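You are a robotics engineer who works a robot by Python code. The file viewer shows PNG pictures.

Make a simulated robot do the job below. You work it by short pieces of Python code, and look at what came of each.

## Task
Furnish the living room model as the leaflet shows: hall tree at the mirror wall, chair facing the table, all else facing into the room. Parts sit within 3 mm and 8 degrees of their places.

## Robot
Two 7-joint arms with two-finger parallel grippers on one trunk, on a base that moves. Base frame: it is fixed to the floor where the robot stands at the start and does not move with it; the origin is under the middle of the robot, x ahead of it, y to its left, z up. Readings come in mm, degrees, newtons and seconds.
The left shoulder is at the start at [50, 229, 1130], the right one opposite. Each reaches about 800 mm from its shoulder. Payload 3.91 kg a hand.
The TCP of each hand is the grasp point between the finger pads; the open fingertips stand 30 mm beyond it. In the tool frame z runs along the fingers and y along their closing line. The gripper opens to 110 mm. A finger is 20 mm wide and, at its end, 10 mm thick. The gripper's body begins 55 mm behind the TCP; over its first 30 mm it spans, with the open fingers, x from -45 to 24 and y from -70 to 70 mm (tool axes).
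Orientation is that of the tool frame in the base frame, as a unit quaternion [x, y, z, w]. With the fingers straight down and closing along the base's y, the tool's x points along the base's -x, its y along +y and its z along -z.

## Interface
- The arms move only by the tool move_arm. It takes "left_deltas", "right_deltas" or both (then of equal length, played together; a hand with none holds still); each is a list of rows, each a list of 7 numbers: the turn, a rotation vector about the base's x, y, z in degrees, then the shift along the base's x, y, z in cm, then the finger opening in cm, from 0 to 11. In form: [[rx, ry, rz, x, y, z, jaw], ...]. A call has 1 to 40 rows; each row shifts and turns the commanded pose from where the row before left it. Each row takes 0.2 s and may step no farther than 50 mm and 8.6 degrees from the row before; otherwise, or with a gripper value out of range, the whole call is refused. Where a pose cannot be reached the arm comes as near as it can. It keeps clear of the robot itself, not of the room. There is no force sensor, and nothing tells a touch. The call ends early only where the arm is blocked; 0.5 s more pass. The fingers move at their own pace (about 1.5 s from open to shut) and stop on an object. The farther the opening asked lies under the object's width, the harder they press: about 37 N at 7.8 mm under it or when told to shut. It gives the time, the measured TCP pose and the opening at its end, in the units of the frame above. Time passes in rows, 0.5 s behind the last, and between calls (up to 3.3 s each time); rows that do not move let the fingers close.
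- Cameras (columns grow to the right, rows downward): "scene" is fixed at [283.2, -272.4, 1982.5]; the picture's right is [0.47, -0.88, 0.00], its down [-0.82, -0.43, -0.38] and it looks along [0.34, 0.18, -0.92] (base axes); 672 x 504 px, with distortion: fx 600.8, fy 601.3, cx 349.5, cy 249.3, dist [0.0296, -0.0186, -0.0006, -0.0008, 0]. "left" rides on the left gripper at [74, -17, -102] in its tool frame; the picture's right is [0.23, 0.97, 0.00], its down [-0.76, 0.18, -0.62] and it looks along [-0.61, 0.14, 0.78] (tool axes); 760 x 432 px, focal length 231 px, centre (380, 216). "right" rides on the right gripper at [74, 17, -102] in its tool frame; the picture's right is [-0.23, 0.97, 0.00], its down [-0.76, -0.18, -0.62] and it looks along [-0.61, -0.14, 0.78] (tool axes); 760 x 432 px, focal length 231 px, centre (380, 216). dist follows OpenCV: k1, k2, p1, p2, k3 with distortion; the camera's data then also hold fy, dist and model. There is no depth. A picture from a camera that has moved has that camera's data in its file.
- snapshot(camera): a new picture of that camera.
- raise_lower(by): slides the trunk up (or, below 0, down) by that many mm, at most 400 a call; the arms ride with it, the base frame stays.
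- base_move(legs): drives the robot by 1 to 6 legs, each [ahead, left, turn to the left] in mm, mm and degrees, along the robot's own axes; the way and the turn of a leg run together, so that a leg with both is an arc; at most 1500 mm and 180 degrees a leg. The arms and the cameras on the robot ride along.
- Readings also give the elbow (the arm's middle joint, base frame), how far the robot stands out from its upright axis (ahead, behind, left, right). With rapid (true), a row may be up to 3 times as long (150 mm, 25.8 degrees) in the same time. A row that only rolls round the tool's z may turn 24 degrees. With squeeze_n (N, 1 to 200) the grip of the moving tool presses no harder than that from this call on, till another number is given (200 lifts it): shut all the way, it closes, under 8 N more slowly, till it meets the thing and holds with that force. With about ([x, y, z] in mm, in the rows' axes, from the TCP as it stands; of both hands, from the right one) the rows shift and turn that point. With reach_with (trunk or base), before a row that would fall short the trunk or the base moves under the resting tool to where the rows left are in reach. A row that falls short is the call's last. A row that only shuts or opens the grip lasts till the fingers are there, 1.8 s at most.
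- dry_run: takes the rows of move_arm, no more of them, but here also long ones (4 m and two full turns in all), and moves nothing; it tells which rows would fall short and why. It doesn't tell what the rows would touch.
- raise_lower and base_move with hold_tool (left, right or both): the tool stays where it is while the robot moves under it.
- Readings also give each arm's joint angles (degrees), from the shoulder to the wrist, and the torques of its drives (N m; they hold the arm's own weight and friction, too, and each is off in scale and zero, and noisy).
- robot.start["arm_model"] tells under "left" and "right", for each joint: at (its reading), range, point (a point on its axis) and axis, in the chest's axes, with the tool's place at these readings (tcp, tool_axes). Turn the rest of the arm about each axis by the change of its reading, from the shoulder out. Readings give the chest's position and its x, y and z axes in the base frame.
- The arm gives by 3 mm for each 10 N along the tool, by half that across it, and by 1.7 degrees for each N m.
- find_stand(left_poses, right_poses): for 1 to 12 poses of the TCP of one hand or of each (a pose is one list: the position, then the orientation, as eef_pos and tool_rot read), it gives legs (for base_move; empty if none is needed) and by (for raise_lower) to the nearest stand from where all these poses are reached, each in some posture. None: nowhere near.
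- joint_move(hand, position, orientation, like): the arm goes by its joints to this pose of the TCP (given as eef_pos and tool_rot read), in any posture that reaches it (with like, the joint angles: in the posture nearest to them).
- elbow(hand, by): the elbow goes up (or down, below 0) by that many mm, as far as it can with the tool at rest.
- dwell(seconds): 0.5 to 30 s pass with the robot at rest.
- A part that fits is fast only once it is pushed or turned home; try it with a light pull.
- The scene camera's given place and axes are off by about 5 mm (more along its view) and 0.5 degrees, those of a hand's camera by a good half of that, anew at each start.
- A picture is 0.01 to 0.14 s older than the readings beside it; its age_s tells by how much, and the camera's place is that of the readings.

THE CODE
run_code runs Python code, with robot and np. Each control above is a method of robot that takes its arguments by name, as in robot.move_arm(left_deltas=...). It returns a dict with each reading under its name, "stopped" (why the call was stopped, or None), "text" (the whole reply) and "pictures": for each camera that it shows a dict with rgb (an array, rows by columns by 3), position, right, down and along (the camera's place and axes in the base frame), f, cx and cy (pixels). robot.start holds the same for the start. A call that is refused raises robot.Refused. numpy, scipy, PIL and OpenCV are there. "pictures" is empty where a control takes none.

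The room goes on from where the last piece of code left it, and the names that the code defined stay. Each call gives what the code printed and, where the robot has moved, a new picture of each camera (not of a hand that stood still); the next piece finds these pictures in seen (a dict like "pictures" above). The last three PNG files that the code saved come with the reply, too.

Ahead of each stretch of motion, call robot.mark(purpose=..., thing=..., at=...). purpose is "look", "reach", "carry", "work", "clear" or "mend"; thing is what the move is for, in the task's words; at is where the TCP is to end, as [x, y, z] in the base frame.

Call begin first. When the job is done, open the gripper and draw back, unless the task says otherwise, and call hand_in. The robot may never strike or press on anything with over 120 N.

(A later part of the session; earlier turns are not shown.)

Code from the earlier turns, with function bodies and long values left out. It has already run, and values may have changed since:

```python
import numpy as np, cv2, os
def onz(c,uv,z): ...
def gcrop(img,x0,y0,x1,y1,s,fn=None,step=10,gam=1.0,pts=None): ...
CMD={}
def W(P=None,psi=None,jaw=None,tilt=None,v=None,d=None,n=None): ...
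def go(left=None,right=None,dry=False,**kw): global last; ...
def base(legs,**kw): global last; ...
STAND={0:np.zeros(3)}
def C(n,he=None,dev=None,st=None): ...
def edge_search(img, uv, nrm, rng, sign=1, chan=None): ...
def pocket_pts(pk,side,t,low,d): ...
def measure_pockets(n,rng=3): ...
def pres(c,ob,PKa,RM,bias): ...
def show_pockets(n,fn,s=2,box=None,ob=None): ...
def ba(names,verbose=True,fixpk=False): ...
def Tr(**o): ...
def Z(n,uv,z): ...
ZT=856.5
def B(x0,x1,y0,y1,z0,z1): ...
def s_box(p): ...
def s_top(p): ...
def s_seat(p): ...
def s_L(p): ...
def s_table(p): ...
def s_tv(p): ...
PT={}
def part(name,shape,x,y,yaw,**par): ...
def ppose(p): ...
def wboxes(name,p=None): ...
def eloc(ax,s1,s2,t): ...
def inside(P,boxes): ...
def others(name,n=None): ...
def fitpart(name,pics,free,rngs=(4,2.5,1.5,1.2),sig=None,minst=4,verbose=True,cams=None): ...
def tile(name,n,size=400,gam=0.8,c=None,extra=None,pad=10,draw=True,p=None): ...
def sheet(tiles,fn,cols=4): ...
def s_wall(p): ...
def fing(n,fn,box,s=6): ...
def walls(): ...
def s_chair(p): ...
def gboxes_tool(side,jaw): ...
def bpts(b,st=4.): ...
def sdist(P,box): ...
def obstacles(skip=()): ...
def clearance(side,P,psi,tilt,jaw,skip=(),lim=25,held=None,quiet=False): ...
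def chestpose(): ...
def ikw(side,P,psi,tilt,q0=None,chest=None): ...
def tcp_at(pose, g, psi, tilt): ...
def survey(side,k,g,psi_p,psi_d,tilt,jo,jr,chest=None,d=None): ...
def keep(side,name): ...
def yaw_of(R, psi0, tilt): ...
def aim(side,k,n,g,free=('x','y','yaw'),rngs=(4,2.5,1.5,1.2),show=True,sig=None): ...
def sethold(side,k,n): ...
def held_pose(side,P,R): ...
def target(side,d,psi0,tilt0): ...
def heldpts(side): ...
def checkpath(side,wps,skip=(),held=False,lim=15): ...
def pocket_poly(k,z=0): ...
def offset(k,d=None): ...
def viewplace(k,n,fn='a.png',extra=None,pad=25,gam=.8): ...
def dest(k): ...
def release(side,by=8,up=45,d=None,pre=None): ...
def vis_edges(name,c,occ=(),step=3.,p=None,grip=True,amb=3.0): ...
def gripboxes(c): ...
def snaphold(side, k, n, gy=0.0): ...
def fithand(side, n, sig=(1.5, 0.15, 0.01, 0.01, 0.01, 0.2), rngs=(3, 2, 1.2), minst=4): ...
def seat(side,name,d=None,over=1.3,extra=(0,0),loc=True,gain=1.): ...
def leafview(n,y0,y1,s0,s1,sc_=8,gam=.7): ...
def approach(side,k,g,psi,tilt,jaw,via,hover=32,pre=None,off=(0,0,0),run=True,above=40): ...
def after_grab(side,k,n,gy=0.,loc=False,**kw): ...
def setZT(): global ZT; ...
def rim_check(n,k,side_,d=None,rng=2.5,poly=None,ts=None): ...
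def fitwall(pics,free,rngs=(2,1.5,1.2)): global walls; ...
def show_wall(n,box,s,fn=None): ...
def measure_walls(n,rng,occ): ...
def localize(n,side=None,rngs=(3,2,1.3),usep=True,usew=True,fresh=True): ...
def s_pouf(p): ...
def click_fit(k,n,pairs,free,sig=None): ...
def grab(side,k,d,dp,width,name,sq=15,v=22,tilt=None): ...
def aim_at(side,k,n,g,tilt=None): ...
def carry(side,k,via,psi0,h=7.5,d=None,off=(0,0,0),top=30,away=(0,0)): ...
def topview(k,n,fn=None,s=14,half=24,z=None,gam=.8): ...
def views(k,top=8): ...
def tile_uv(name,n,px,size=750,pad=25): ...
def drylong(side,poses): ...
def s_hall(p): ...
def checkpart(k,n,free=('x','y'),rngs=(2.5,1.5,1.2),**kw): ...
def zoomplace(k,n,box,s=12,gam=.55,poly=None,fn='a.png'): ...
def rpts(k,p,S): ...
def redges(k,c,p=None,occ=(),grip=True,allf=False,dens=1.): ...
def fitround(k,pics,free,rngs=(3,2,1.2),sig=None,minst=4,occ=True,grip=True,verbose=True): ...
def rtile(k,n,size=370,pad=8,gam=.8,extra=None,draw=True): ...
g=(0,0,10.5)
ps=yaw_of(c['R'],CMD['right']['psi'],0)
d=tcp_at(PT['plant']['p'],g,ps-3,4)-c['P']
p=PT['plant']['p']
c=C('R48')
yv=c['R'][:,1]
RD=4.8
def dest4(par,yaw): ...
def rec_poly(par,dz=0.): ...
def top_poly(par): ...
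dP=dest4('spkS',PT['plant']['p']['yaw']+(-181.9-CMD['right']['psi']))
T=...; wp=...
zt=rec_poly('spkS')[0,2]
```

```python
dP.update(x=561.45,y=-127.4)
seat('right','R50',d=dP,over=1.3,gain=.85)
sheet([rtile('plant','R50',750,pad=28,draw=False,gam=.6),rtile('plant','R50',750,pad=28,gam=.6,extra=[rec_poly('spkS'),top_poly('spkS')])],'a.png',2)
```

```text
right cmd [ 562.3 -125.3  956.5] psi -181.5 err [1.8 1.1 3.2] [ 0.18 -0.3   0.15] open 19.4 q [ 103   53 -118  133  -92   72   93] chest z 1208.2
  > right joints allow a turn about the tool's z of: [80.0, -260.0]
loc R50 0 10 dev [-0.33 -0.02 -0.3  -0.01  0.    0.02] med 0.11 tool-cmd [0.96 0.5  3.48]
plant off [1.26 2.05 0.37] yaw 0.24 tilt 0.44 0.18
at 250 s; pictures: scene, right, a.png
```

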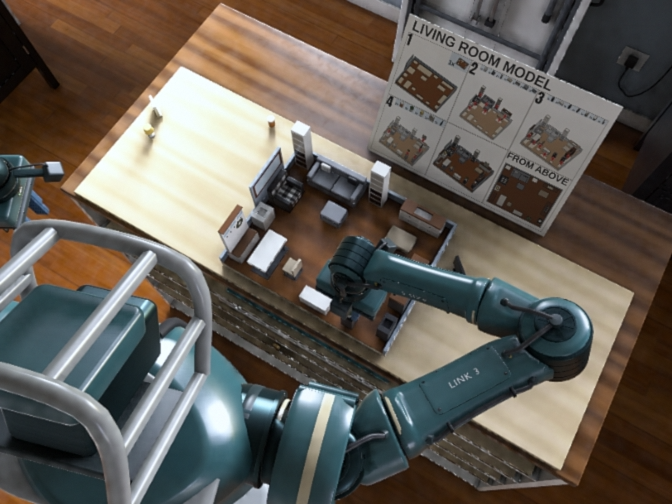

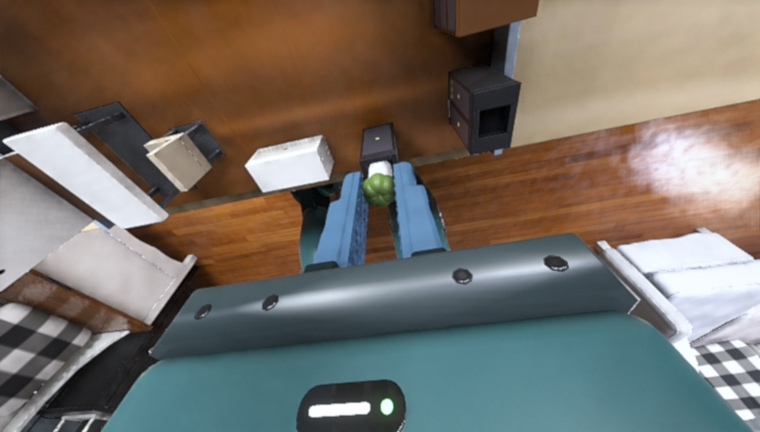

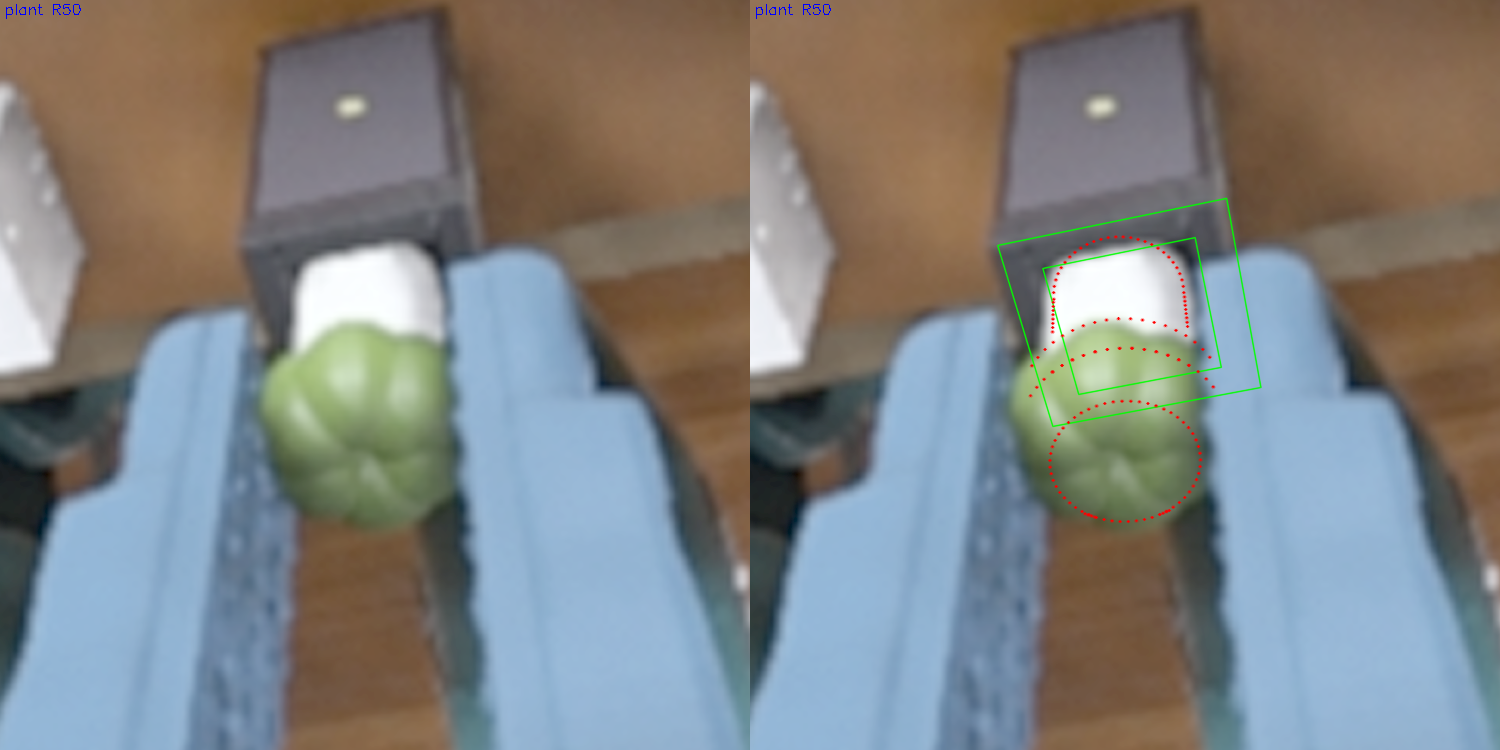

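```python
wr=release('right',by=9,up=36,d=dP);PT['plant']['p'].update(dest4('spkS',0.));go(right=wr);keep('right','R51');localize('R51')
sheet([rtile('plant','R51',750,pad=28,draw=False,gam=.6),rtile('plant','R51',750,pad=28,gam=.6,extra=[rec_poly('spkS'),top_poly('spkS')])],'b.png',2)
g=(0.3,0,19)
print(ikw('right',tcp_at(PT['tv']['p'],g,-225.5,4),-225.5,4))
wp,T=approach('right','tv',g,-225.5,4,71,[W((600,-160,1005),psi=-190,jaw=40),W((700,-245,1000),psi=-213,jaw=64)],hover=32,off=(0.,-0.5,1.5),above=30)
dT=dest4('sideD',88.1);survey('right','tv',g,-225.5,-91.9,4,71,66,d=dT)
```

```text
right cmd [ 562.3 -125.3  992.5] psi -181.5 err [-0.2 -1.2  1. ] [ 0.18 -0.3   0.15] open 28.2 q [ 107   55 -114  134  -86   76   92] chest z 1208.1
  > right joints allow a turn about the tool's z of: [80.0, -260.0]
loc R51 0 21 dev [ 0.13  0.34 -0.13  0.02 -0.01  0.01] med 0.09 tool-cmd [-0.41 -1.02  0.98]
(array([ 69,  65, -83,  90, -95,  79,  85]), 0.0)
grasp at [ 752.3 -273.2  902.2]
   clear [('wall1', (9.3, 'tip-')), ('floor', (11.5, 'tip-')), ('mat', (18.3, 'tip+'))]
path 9 rows [('tv', (9.3, 'tip+', 9)), ('wall1', (14.3, 'tip-', 9))]
9 rows every row is in reach
tv pick [ 752. -274.  904.] -225.5 (array([ 69,  65, -83,  90, -95,  79,  85]), 0.0)
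   clear [('wall1', (9.3, 'tip-')), ('floor', (11.5, 'tip-')), ('mat', (18.3, 'tip+'))]
tv dest [ 672. -192.  973.] -91.9 (array([ 83,  63, -90, 116, -97,  89, -21]), 0.0)
   clear [('sideD', (13.5, 'tip+'))]
at 252 s; pictures: scene, right, b.png
```

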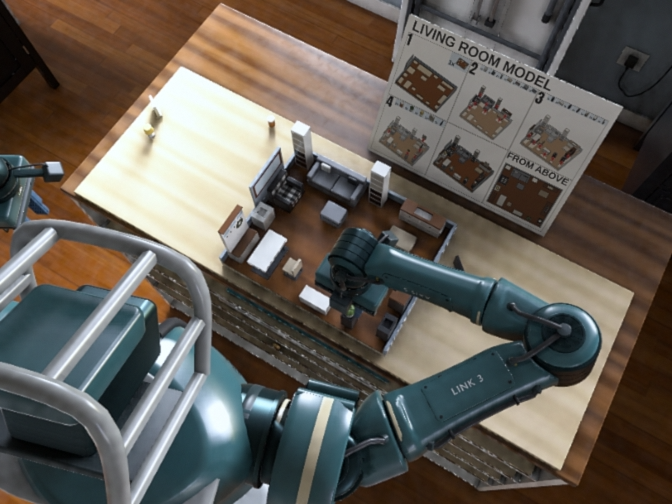

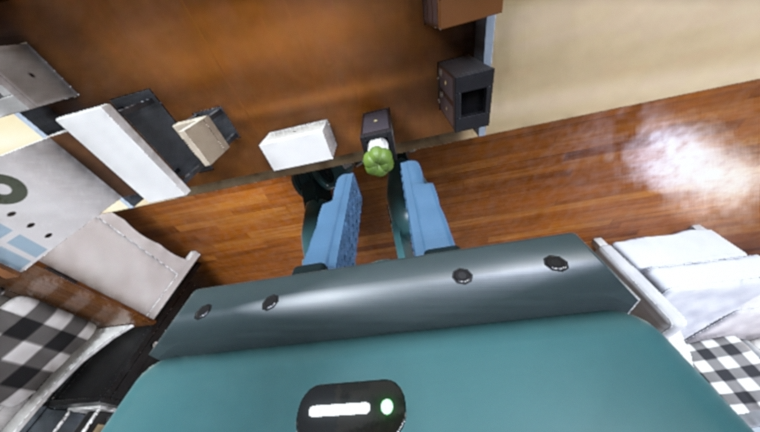

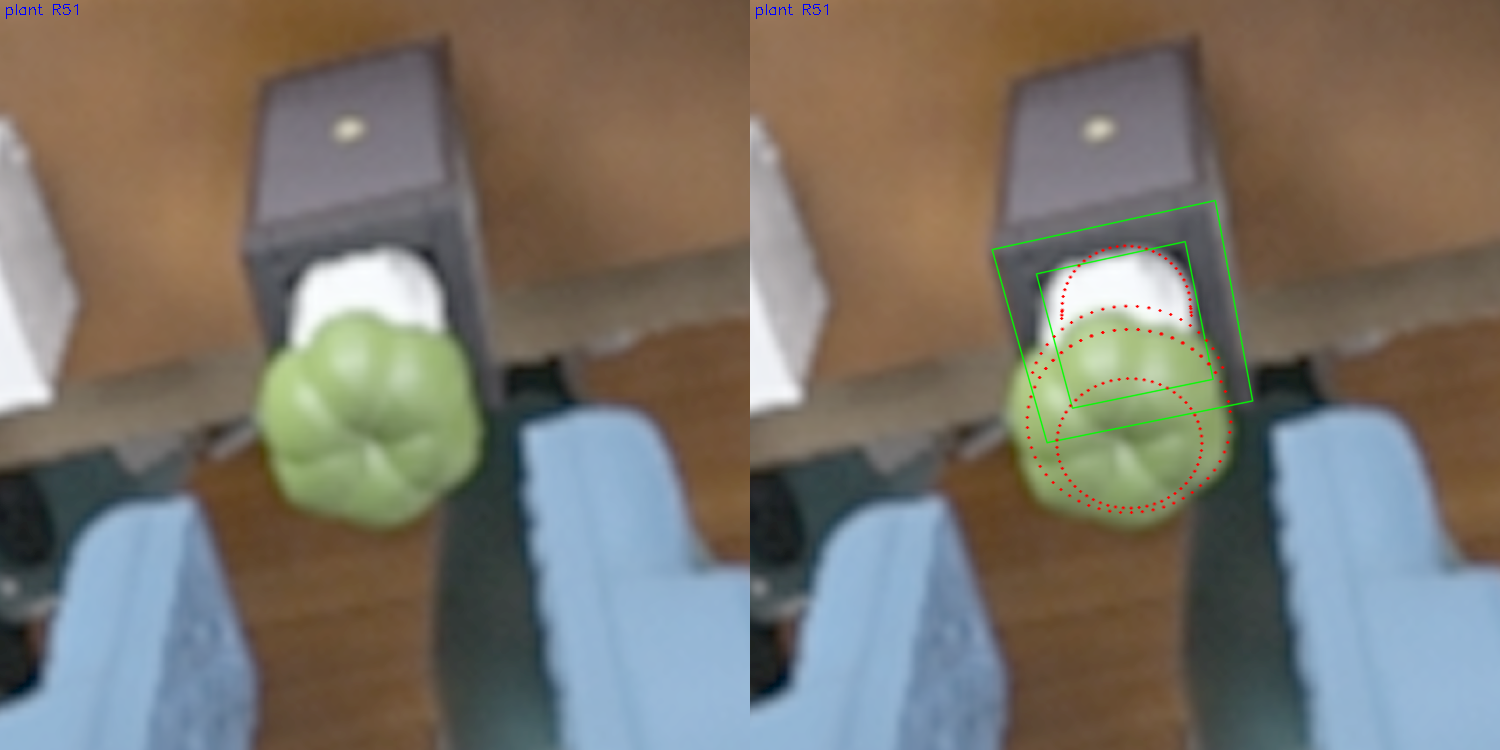

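```python
robot.mark(purpose='reach',thing='TV',at=[float(x) for x in T]);go(right=wp);keep('right','R52');localize('R52')
d,dp=aim('right','tv','R52',g,free=('x','y','yaw'),sig=dict(x=2,y=2,yaw=2),rngs=(3,2,1.2))
```

```text
right cmd [ 752.3 -273.2  934.2] psi -225.5 err [ 1.2 -0.9  1.2] [-0.2  -0.31 -0.04] open 71.1 q [ 100   63 -119   92  -82   70   85] chest z 1208.2
  > right joints allow a turn about the tool's z of: [90.0, -250.0]
loc R52 0 68 dev [-0.42 -0.43 -0.47 -0.01  0.    0.  ] med 0.11 tool-cmd [-0.05 -0.88  0.69]
tv x=749.9(0.11) y=-272.7(0.10) yaw=-45.4(0.37) n 106 med 0.20
tool [ 752.2 -274.   934.9] -225.47 -> shift [ -0.7  -0.4 -31.2] dpsi 0.02  tool-cmd [-0.1 -0.9  0.7]
at 254 s; pictures: scene, right, a.png
```

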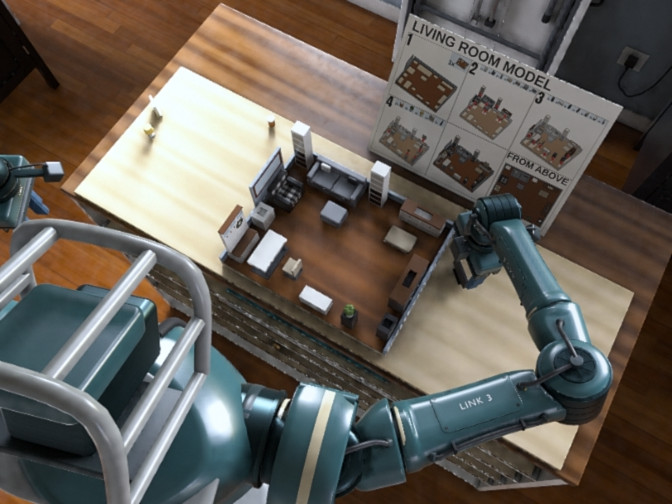

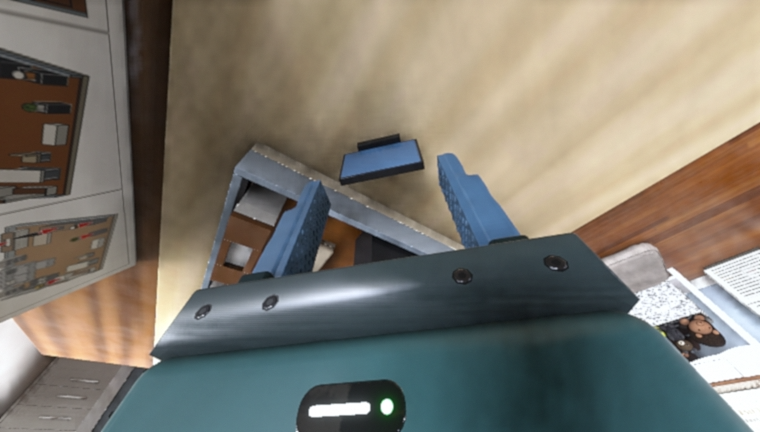

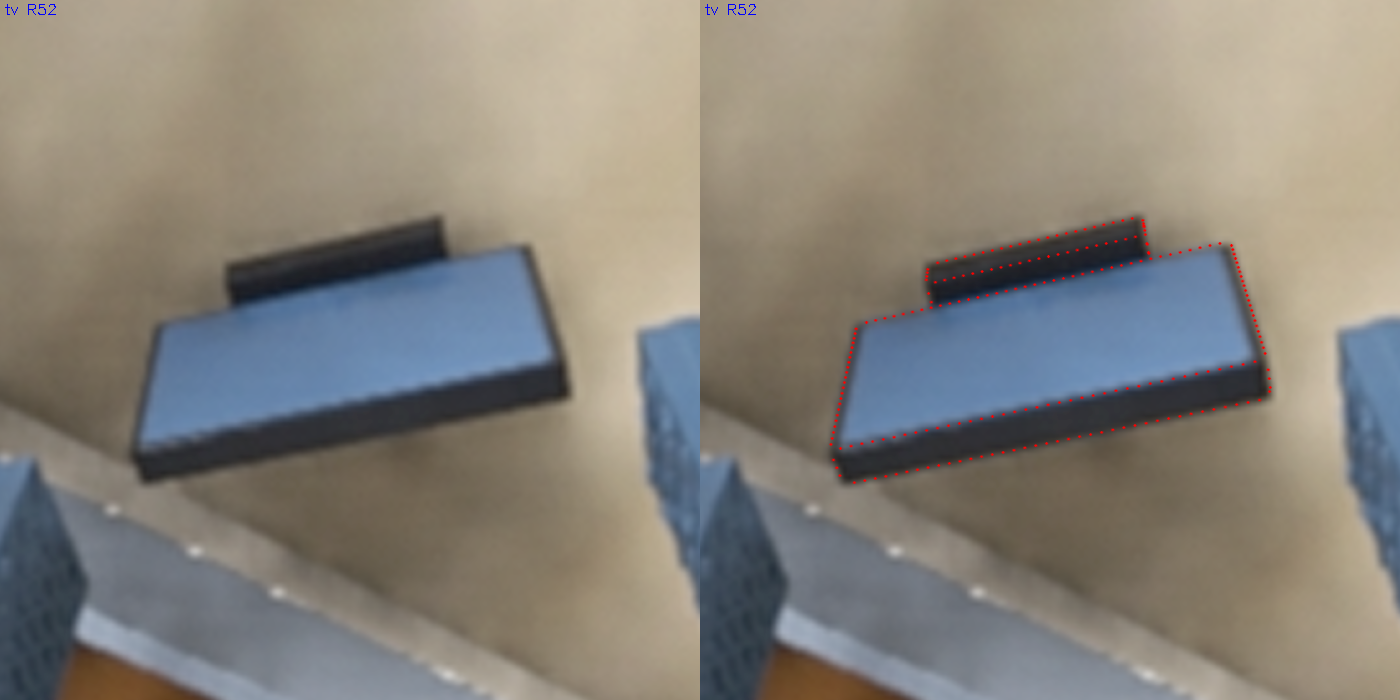

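```python
grab('right','tv',d,dp,57.,'R53',sq=12)
localize('R53')
fitpart('tv',['R53'],['x','y','yaw'],sig=dict(x=1.5,y=1.5,yaw=1.5),rngs=(3,2,1.2))
print(yaw_of(C('R53')['R'],CMD['right']['psi'],0)+180)
sethold('right','tv','R53');fithand('right','R53',sig=(1.5,.5,.01,.2,.3,.5),rngs=(2,1.2))
sheet([tile('tv','R53',700,draw=False,pad=20,gam=.6),tile('tv','R53',700,pad=20,gam=.6)],'a.png',2)
```

```text
right cmd [ 751.6 -273.5  903.1] psi -225.5 err [ 1.  -0.6  1.3] [-0.34 -0.38  0.15] open 57.4 q [  96   62 -119   90  -83   66   85] chest z 1208.3
  > right joints allow a turn about the tool's z of: [90.0, -250.0]
loc R53 0 42 dev [ 0.33 -0.12  0.09 -0.   -0.   -0.01] med 0.14 tool-cmd [ 0.93 -0.68  1.68]
tv x=750.1(0.11) y=-272.2(0.11) yaw=-44.3(0.46) n 112 med 0.31
-45.2956110569049
in hand [-0.08  0.42 50.01] part axes in tool [179.8  -1.6  -5.6]
hand fit [-0.04  0.02 -0.    0.03  0.05  0.02] n 154 med 0.30
in hand [-0.09  0.42 50.02] part axes in tool [179.8  -1.7  -5.6]
at 256 s; pictures: scene, right, a.png
```

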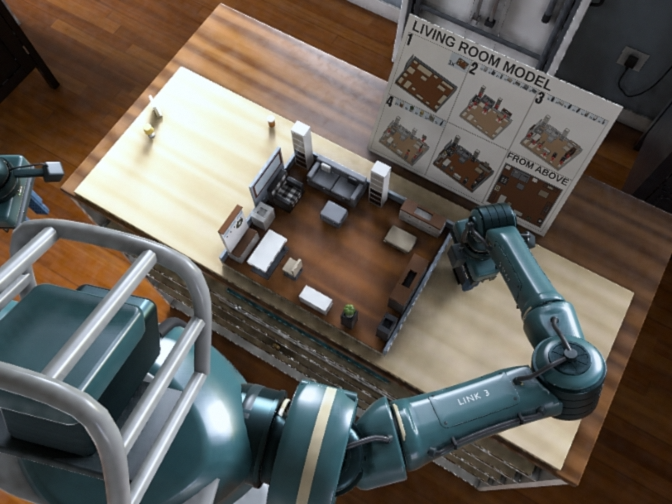

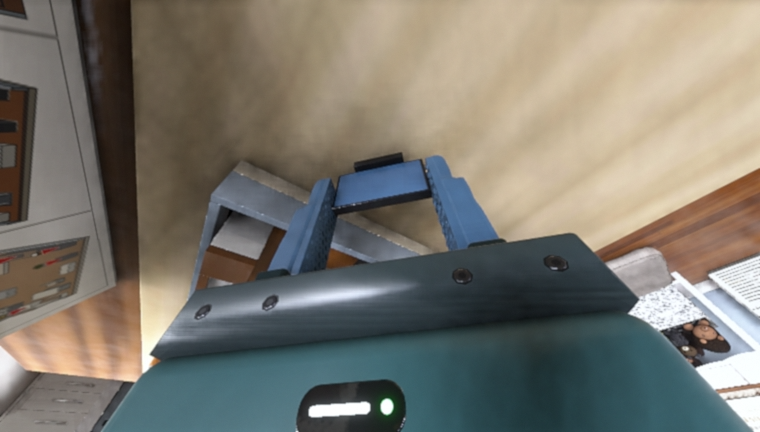

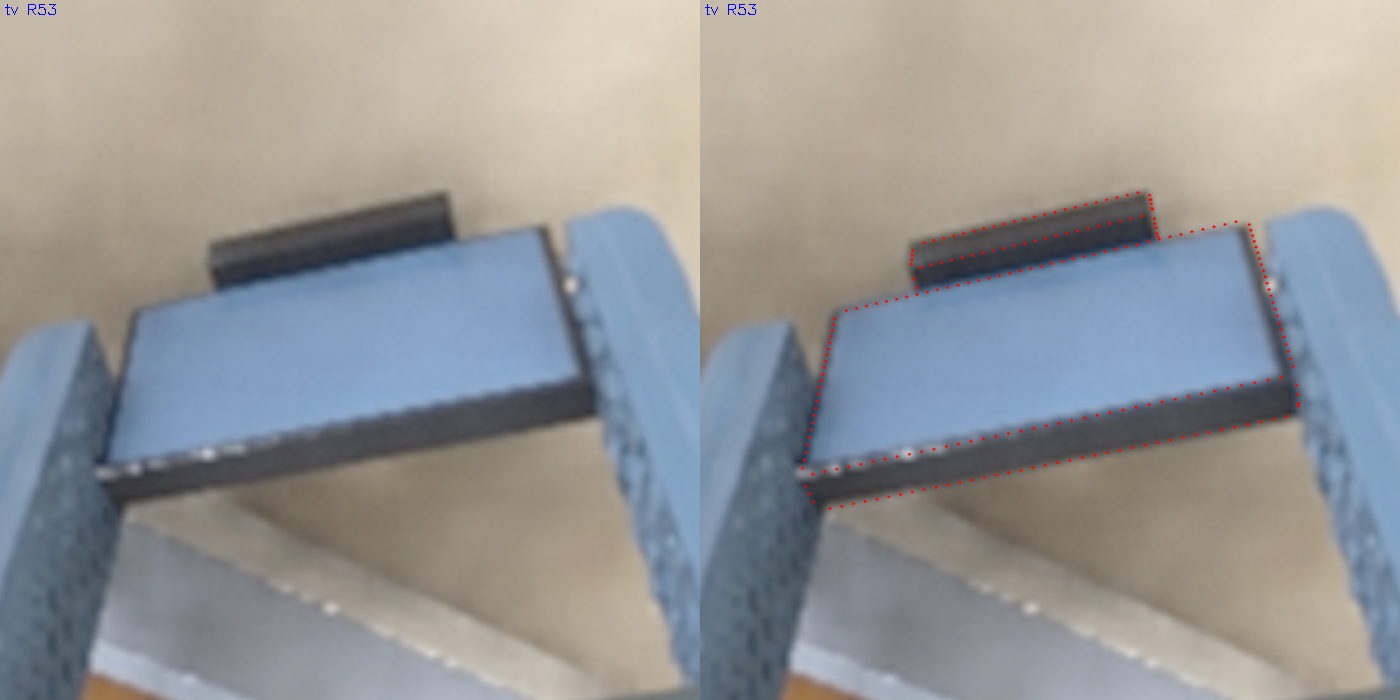

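```python
snaphold('right','tv','R53');fithand('right','R53',sig=(1.,.15,.01,.05,.1,.08),rngs=(1.5,1.2))
dT=dest4('sideD',PT['sideD']['p']['yaw'])
wp,T=carry('right','tv',[W(d=(0,0,12),v=12),W((749,-274,955),psi=-219,v=40),W((725,-250,1008),psi=-178),W((685,-205,1015),psi=-115)],-91.9,h=9,d=dT,off=(0.3,-0.3,1.5),top=22)
robot.mark(purpose='carry',thing='TV',at=[float(x) for x in T]); go(right=wp); keep('right','R54'); localize('R54','right'); offset('tv',dT)
viewplace('tv','R54',extra=[rec_poly('sideD'),top_poly('sideD')],pad=28,gam=.6)
```

```text
in hand [-0.09  0.   50.02] part axes in tool [179.9   0.   -5.6]
hand fit [ 0.02  0.13  0.   -0.    0.02  0.01] n 147 med 0.26
in hand [-0.06  0.13 50.02] part axes in tool [179.9  -0.   -5.7]
target [ 672.  -190.4  972.3] -91.8 3.61
path 24 rows [('sideD', (2.7, 'held', 24)), ('mat', (4.3, 'held', 1)), ('wall1', (13.9, 'tip-', 2))]
24 rows every row is in reach
right cmd [ 672.  -190.4  981.3] psi -91.8 err [0.3 0.  2.9] [-0.04 -0.13  0.12] open 57.4 q [ 105   60 -115  116  -90   80  -20] chest z 1207.4
  > right joints allow a turn about the tool's z of: [190.0, -150.0]
loc R54 0 61 dev [-0.19  0.45 -0.45  0.01  0.02  0.01] med 0.06 tool-cmd [ 0.6  -0.34  2.29]
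tv off [ 0.39 -0.01  9.79] yaw 0.13 tilt -0.13 -0.03
at 261 s; pictures: scene, right, a.png
```

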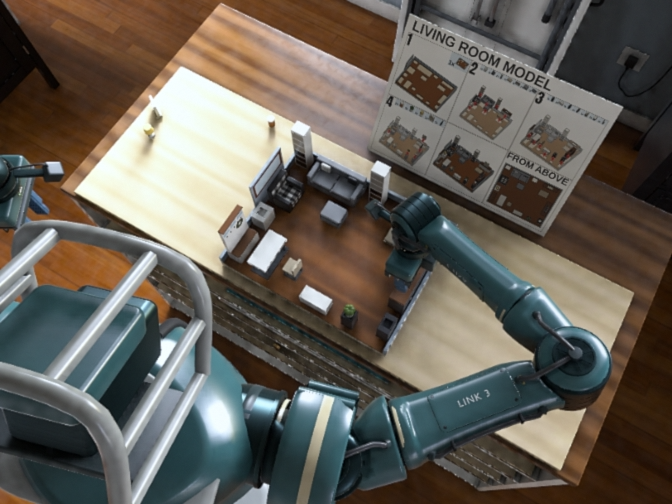

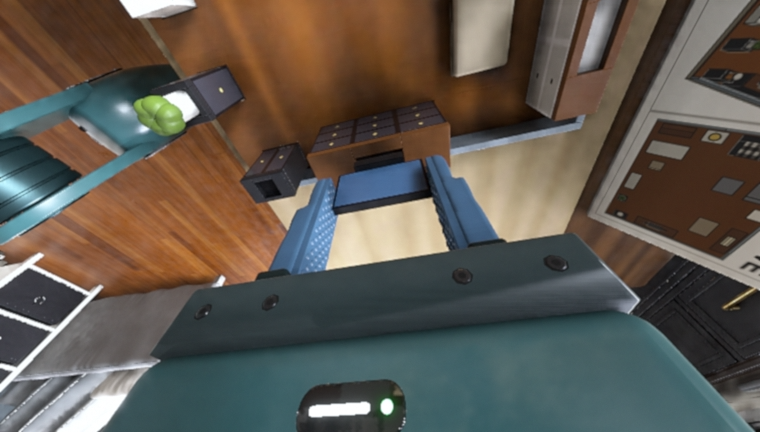

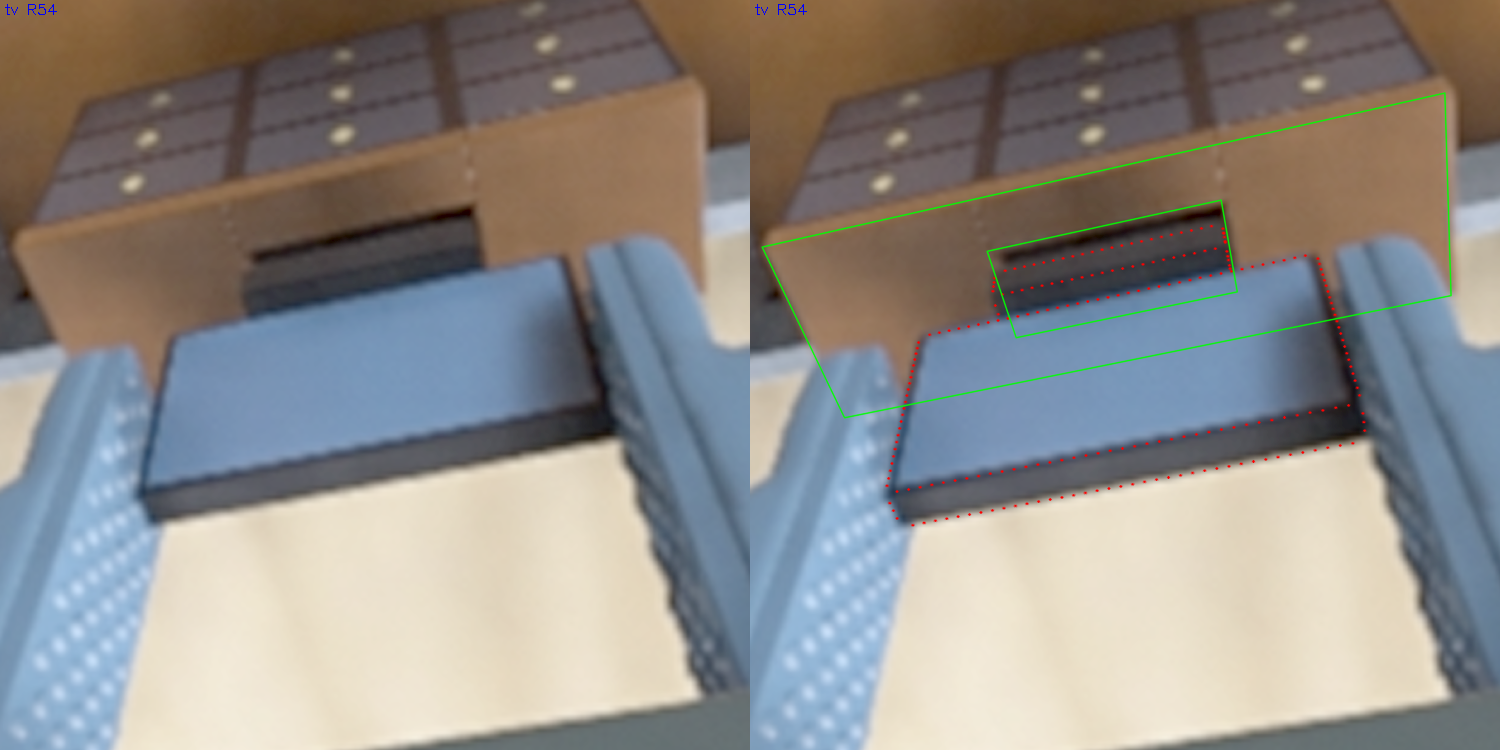

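```python
checkpart('sideD','R54');checkpart('sideD','R54',('x','y','z','yaw'))
print(rec_poly('sideD').round(2));zt=rec_poly('sideD')[0,2]
for px in [(241,256),(474,204)]: print(onz(C('R54'),tile_uv('tv','R54',px,750,28),zt).round(2))
zoomplace('tv','R54',(345,138,415,178),11,poly=rec_poly('sideD'))
```

```text
sideD R54 {'x': np.float64(0.59), 'y': np.float64(-0.16)}
sideD R54 {'x': np.float64(0.49), 'y': np.float64(0.18), 'z': np.float64(0.86), 'yaw': np.float64(-0.05)}
[[ 654.99 -185.72  928.7 ]
 [ 690.17 -186.83  928.7 ]
 [ 689.68 -202.13  928.7 ]
 [ 654.5  -201.01  928.7 ]]
[[ 655.33 -186.69  928.7 ]]
[[ 690.5  -187.62  928.7 ]]
at 261 s; pictures: a.png
```

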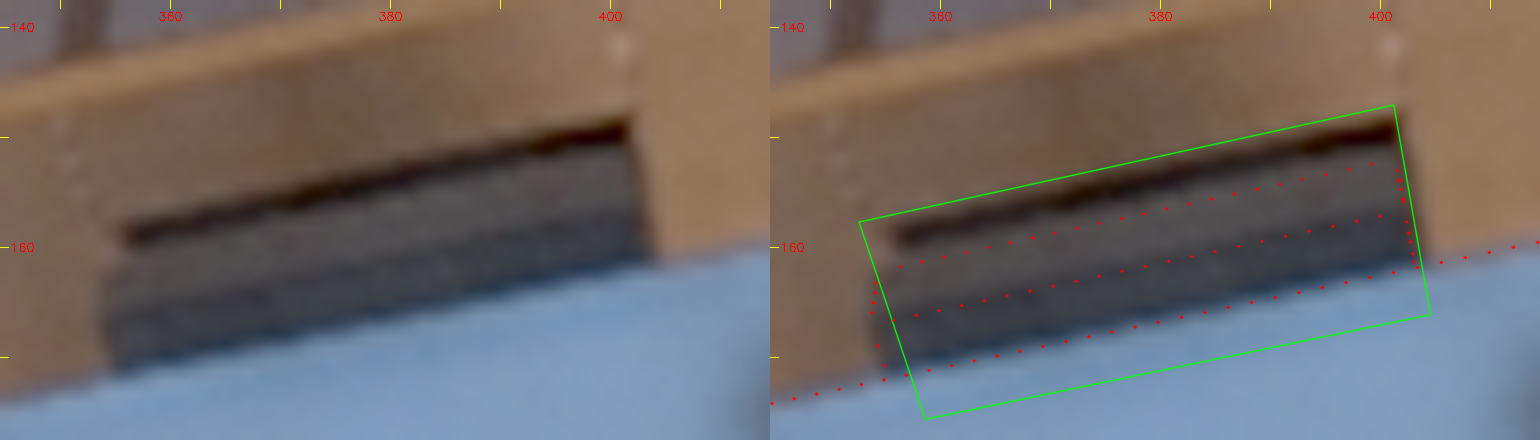

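```python
p=PT['tv']['p'];dT.update(x=p['x']+0.05,y=p['y']-1.0,z=dT['z']+0.4)
seat('right','R55',d=dT,over=1.2)
zoomplace('tv','R55',(345,138,415,178),11,poly=rec_poly('sideD'));checkpart('sideD','R55',('x','y','z','yaw'))
```

```text
right cmd [ 672.1 -191.4  970.7] psi -91.8 err [ 0.5 -0.3  2.5] [ 0.12 -0.14 -0.04] open 57.4 q [ 104   60 -115  116  -91   79  -20] chest z 1207.5
  > right joints allow a turn about the tool's z of: [190.0, -150.0]
loc R55 0 61 dev [-0.06  0.28 -0.24  0.01  0.02  0.02] med 0.05 tool-cmd [ 1.16 -0.27  2.96]
tv off [ 0.59  0.1  -0.54] yaw 0.04 tilt -0.18 -0.06
sideD R55 {'x': np.float64(0.51), 'y': np.float64(-0.09), 'z': np.float64(0.08), 'yaw': np.float64(-0.11)}
at 262 s; pictures: scene, right, a.png
```

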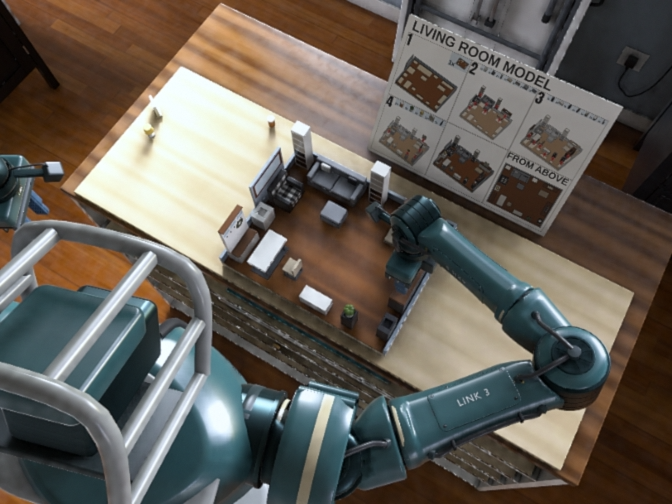

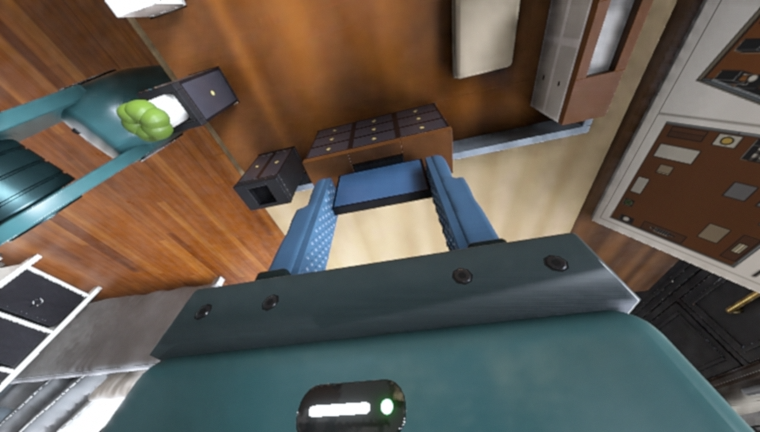

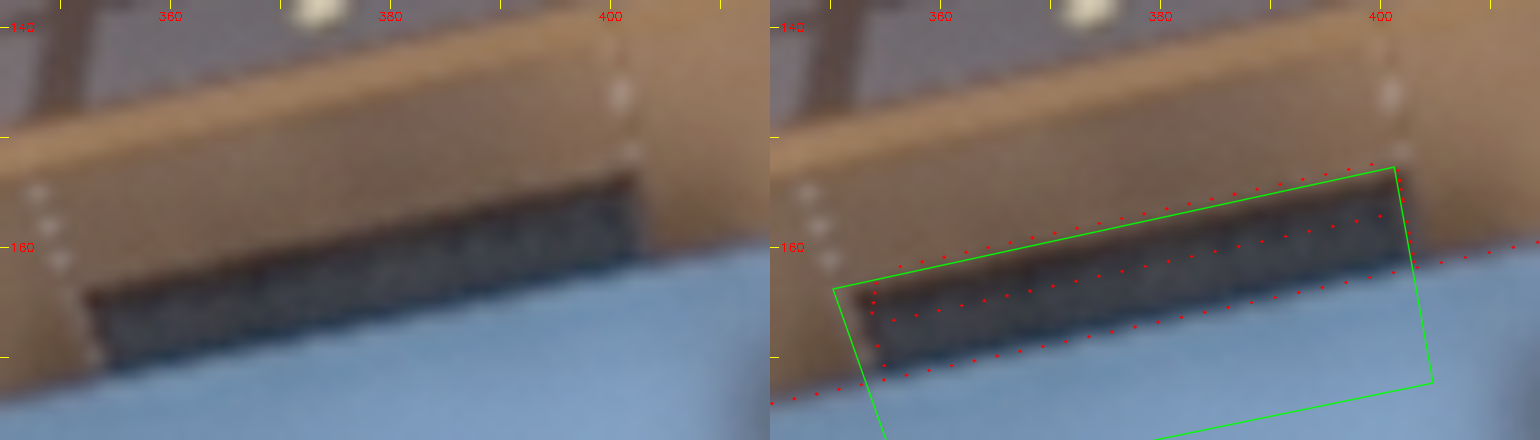

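```python
PT['sideD']['p']['x']+=.5
wr=release('right',by=10,up=44,d=dT);PT['tv']['p'].update(dest4('sideD',88.1))
go(right=wr);keep('right','R56');localize('R56')
sheet([tile('tv','R56',700,pad=25,draw=False,gam=.6),tile('tv','R56',700,pad=25,gam=.6)],'a.png',2)
checkpart('tv','R56',('x','y','z','yaw'));checkpart('sideD','R56',('x','y','z','yaw'));checkpart('sideW','R56',('x','y','z','yaw'))
sheet([topview('sideW',n,s=12,half=28,gam=.7) for n in ('R54','R52')],'b.png',2)
print([(float(a),b) for a,b,c in views('sideW',14)])
```

```text
right cmd [ 672.1 -191.4 1014.7] psi -91.8 err [0.4 0.5 0.8] [ 0.04 -0.22  0.13] open 67.6 q [ 108   61 -113  116  -86   84  -21] chest z 1210.0
  > right joints allow a turn about the tool's z of: [190.0, -150.0]
loc R56 0 68 dev [-0.22 -0.23 -0.11 -0.01  0.01 -0.01] med 0.07 tool-cmd [-0.21  0.35  1.79]
tv R56 {'x': np.float64(-0.23), 'y': np.float64(-2.03), 'z': np.float64(-2.72), 'yaw': 0.26}
sideD R56 {'x': np.float64(0.37), 'y': np.float64(0.62), 'z': np.float64(1.43), 'yaw': np.float64(0.33)}
sideW R56 {'x': np.float64(-11.43), 'y': np.float64(8.88), 'z': np.float64(18.04), 'yaw': np.float64(-0.08)}
[(2.21, 'L21'), (2.16, 'L20'), (2.06, 'L19'), (1.63, 'R55'), (1.59, 'L22'), (1.54, 'R54'), (1.45, 'R21'), (1.4, 'R20'), (1.33, 'R56'), (1.31, 'R31'), (1.3, 'R53'), (1.27, 'R30'), (1.24, 'R22'), (1.15, 'R52')]
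at 264 s; pictures: scene, right, a.png, b.png
```

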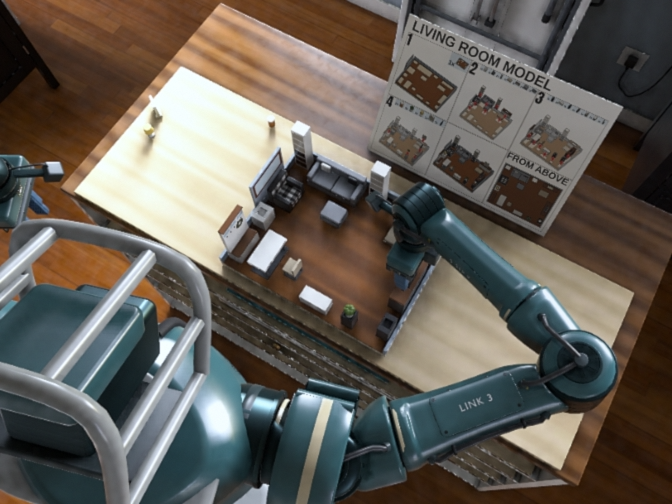

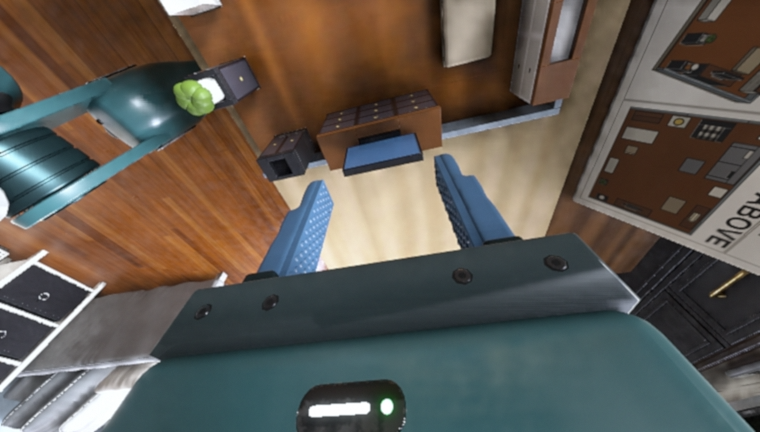

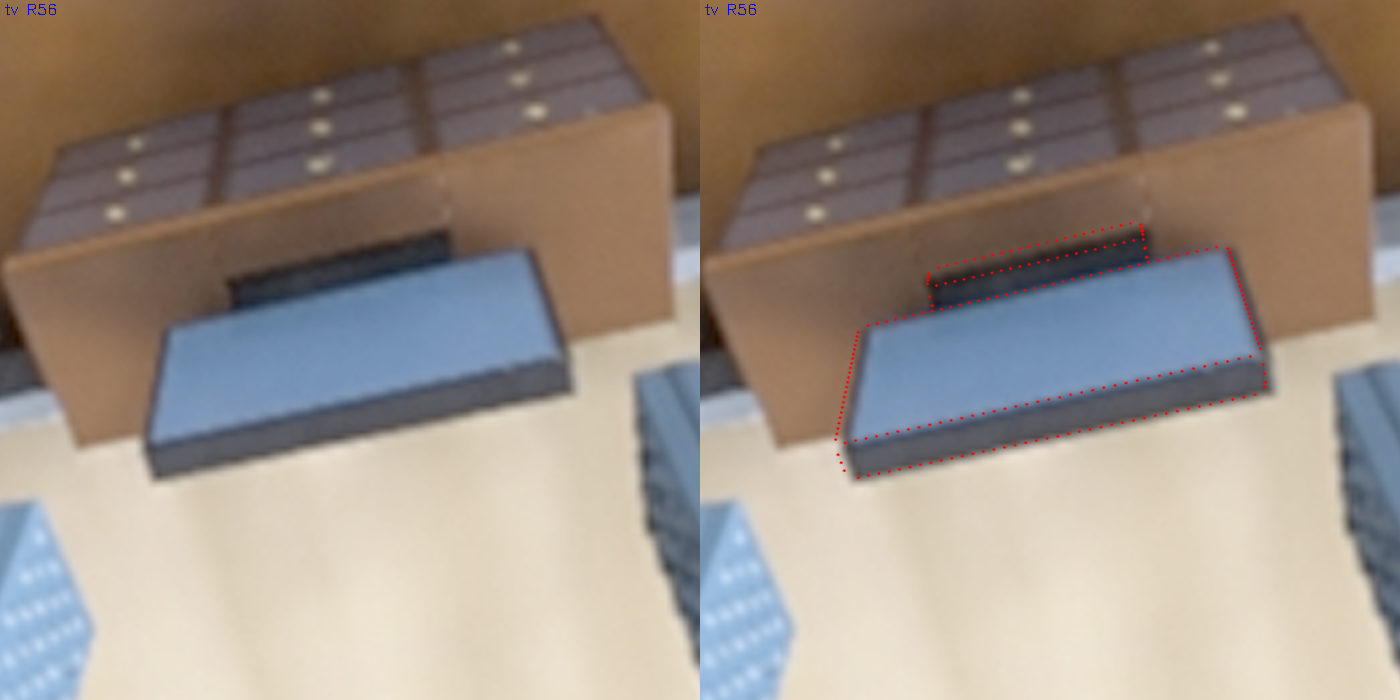

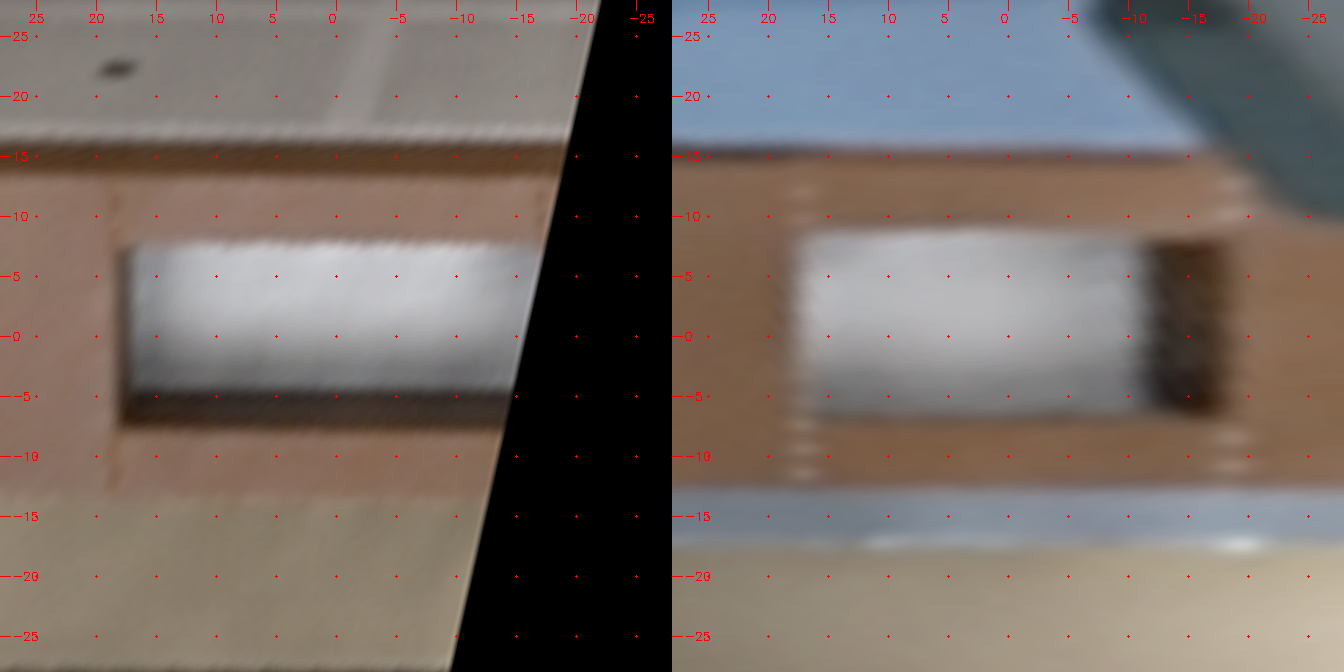

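```python
PT['sideW']['p'].update(rd=15.4,rw=35.3)
wp=[W((665,-215,1050)),W((625,-350,1085),tilt=0)]
robot.mark(purpose='clear',thing='TV',at=[625.,-350.,1085.]);checkpath('right',wp);go(right=wp)
robot.mark(purpose='reach',thing='lamp',at=[732.,454.,895.])
base([[0,0,-30]]);CURST=5;STAND[5]=np.zeros(3)
keep('left','L44');localize('L44');print(CMD['left'])
dL=dest4('night',0.)
for ps in (88.1,178.1,-1.9): survey('left','lampY',(0,0,11),ps,ps,4,34,30,d=dL)
dF=dest4('sideW',178.1)
for tl in (-5,-10): survey('left','frame',(0,0,18),142.4,178.1,tl,47,43,d=dF)
dC=dest4('spkB',0.)
for ps,pd in ((178.1,178.1),(178.1,88.1),(268.1,178.1),(88.1,88.1),(-1.9,-1.9)): survey('left','candle',(0,0,9),ps,pd,4,30,26,d=dC)
```

```text
path 5 rows []
right cmd [ 625. -350. 1085.] psi -91.8 err [-0.9  0.1  3.1] [ 0.16 -0.    0.12] open 67.6 q [ 118   94 -103  121  -84  104  -46] chest z 1210.0
  > right joints allow a turn about the tool's z of: [210.0, -120.0]
clock: 267.1
left_eef_pos: [603.8, 233.2, 1073.6]
left_tool_rot: [-0.692, 0.722, 0.001, 0.002]
left_opening: 31.5
left_joint angles: [85.6, 89.6, -73.3, 132.2, -81.9, 99.2, -32.8]
left_joint torques: [5.73, 1.27, 5.76, -0.83, -0.01, -0.01, -0.06]
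left_elbow: [438.2, 480.3, 1212.2]
right_eef_pos: [399.7, -511.4, 1087.3]
right_tool_rot: [0.875, 0.483, 0.002, 0.0]
right_opening: 67.6
right_joint angles: [118.2, 94.3, -103.4, 121.3, -83.9, 103.5, -46.2]
right_joint torques: [4.28, -5.36, 5.61, -1.18, -0.05, 0.02, 0.1]
right_elbow: [111.6, -550.4, 1204.1]
trunk travel left (down, up): [-430.0, 73.0]
robot x, y, heading: [214.2, -16.9, -16.4]
stands out: [376.0, 295.0, 602.0, 600.0]
chest position: [215.9, -18.4, 1210.0]
chest axes: [[0.9593, -0.2822, 0.0], [0.2822, 0.9593, -0.0002], [0.0001, 0.0002, 1.0]]
loc L44 0 12 dev [ 0.02  0.74 -0.04  0.03 -0.   -0.  ] med 0.08 tool-cmd [0.5  1.19 0.91]
{'P': array([ 603.8,  233.2, 1073.6]), 'R': array([[-0.04241283, -0.99910017,  0.        ],
       [-0.99910017,  0.04241283,  0.        ],
       [ 0.        ,  0.        , -1.        ]]), 'jaw': 31.8, 'psi': np.float64(87.56919451225221), 'tilt': 0.0}
lampY pick [732. 452. 896.] 88.1 (array([   9,   80,  -20,   81, -102,   78,  -81]), 0.0)
   clear [('frame', (10.2, 'fin-')), ('mat', (10.3, 'tip+'))]
lampY dest [667. 125. 946.] 88.1 (array([  79,   61,  -91,  117, -101,   87,  -19]), 0.0)
   clear [('night', (5.5, 'tip+')), ('hall', (6.1, 'fin+')), ('wall3', (8.9, 'tip-')), ('arm', (13.9, 'tip-')), ('wall0', (24.4, 'tip-'))]
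lampY pick [734. 454. 896.] 178.1 (array([ 24,  79, -35,  74, -96,  81,   4]), 0.0)
   clear [('mat', (10.3, 'tip+'))]
lampY dest [670. 127. 946.] 178.1 (array([ 78,  62, -90, 114, -96,  84,  66]), 0.0)
   clear [('wall3', (-1.4, 'fin-')), ('night', (5.5, 'tip+')), ('hall', (10.0, 'body')), ('table', (20.8, 'tip+')), ('wall0', (21.3, 'tip-'))]
lampY pick [730. 454. 896.] -1.9 (array([ -10,   80,   -2,   82,  -99,   73, -174]), 0.0)
   clear [('mat', (10.3, 'tip+'))]
lampY dest [665. 127. 946.] -1.9 (array([  77,   65,  -90,  121, -105,   82, -108]), 0.0)
   clear [('wall3', (-1.3, 'fin+')), ('night', (5.5, 'tip+')), ('hall', (9.7, 'body')), ('table', (20.6, 'tip-')), ('wall0', (21.3, 'tip+'))]
frame pick [786. 480. 903.] 142.4 (array([ 47,  76, -57,  59, -90,  74, -42]), 0.0)
   clear [('lampY', (16.4, 'fin+')), ('mat', (17.1, 'tip+'))]
frame dest [ 812. -157.  957.] 178.1 (array([ 85,   1, -94,  43, -94,  81,  57]), 0.0)
   clear [('sideW', (12.3, 'tip+')), ('bookR', (21.8, 'body'))]
frame pick [784. 482. 902.] 142.4 (array([ 37,  78, -46,  61, -87,  70, -44]), 0.0)
   clear [('lampY', (14.1, 'fin+')), ('mat', (16.3, 'tip-'))]
frame dest [ 809. -157.  957.] 178.1 (array([  85,    4,  -94,   51, -100,   79,   63]), 0.0)
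   clear [('sideW', (11.5, 'tip-')), ('bookR', (21.7, 'body'))]
candle pick [884. 239. 894.] 178.1 (array([ 77,  41, -90,  42, -89,  80,  14]), 0.0)
   clear [('mat', (8.3, 'tip+'))]
candle dest [ 581. -195.  958.] 178.1 (array([ 85,   4, -96,  87, -91,  83,  98]), 0.0)
   clear [('spkB', (3.7, 'tip-'))]
candle pick [884. 239. 894.] 178.1 (array([ 77,  41, -90,  42, -89,  80,  14]), 0.0)
   clear [('mat', (8.3, 'tip+'))]
candle dest [ 579. -197.  958.] 88.1 (array([ 85,   1, -96,  86, -94,  88,  10]), 0.0)
   clear [('spkB', (3.5, 'tip+')), ('sideD', (21.1, 'tip-'))]
candle pick [882. 241. 894.] 268.1 (array([ 75,  47, -88,  49, -88,  76, 106]), 0.0)
   clear [('mat', (8.3, 'tip+'))]
candle dest [ 581. -195.  958.] 178.1 (array([ 85,   4, -96,  87, -91,  83,  98]), 0.0)
   clear [('spkB', (3.7, 'tip-'))]
candle pick [881. 237. 894.] 88.1 (array([ 76,  45, -89,  51, -96,  78, -68]), 0.0)
   clear [('mat', (8.3, 'tip+'))]
candle dest [ 579. -197.  958.] 88.1 (array([ 85,   1, -96,  86, -94,  88,  10]), 0.0)
   clear [('spkB', (3.5, 'tip+')), ('sideD', (21.1, 'tip-'))]
candle pick [879. 239. 894.] -1.9 (array([  75,   49,  -87,   57,  -95,   73, -157]), 0.0)
   clear [('mat', (8.3, 'tip+'))]
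candle dest [ 577. -195.  958.] -1.9 (array([ 85,   3, -96,  92, -99,  85, -76]), 0.0)
   clear [('spkB', (3.7, 'tip-'))]
at 267 s; pictures: scene, right, left
```

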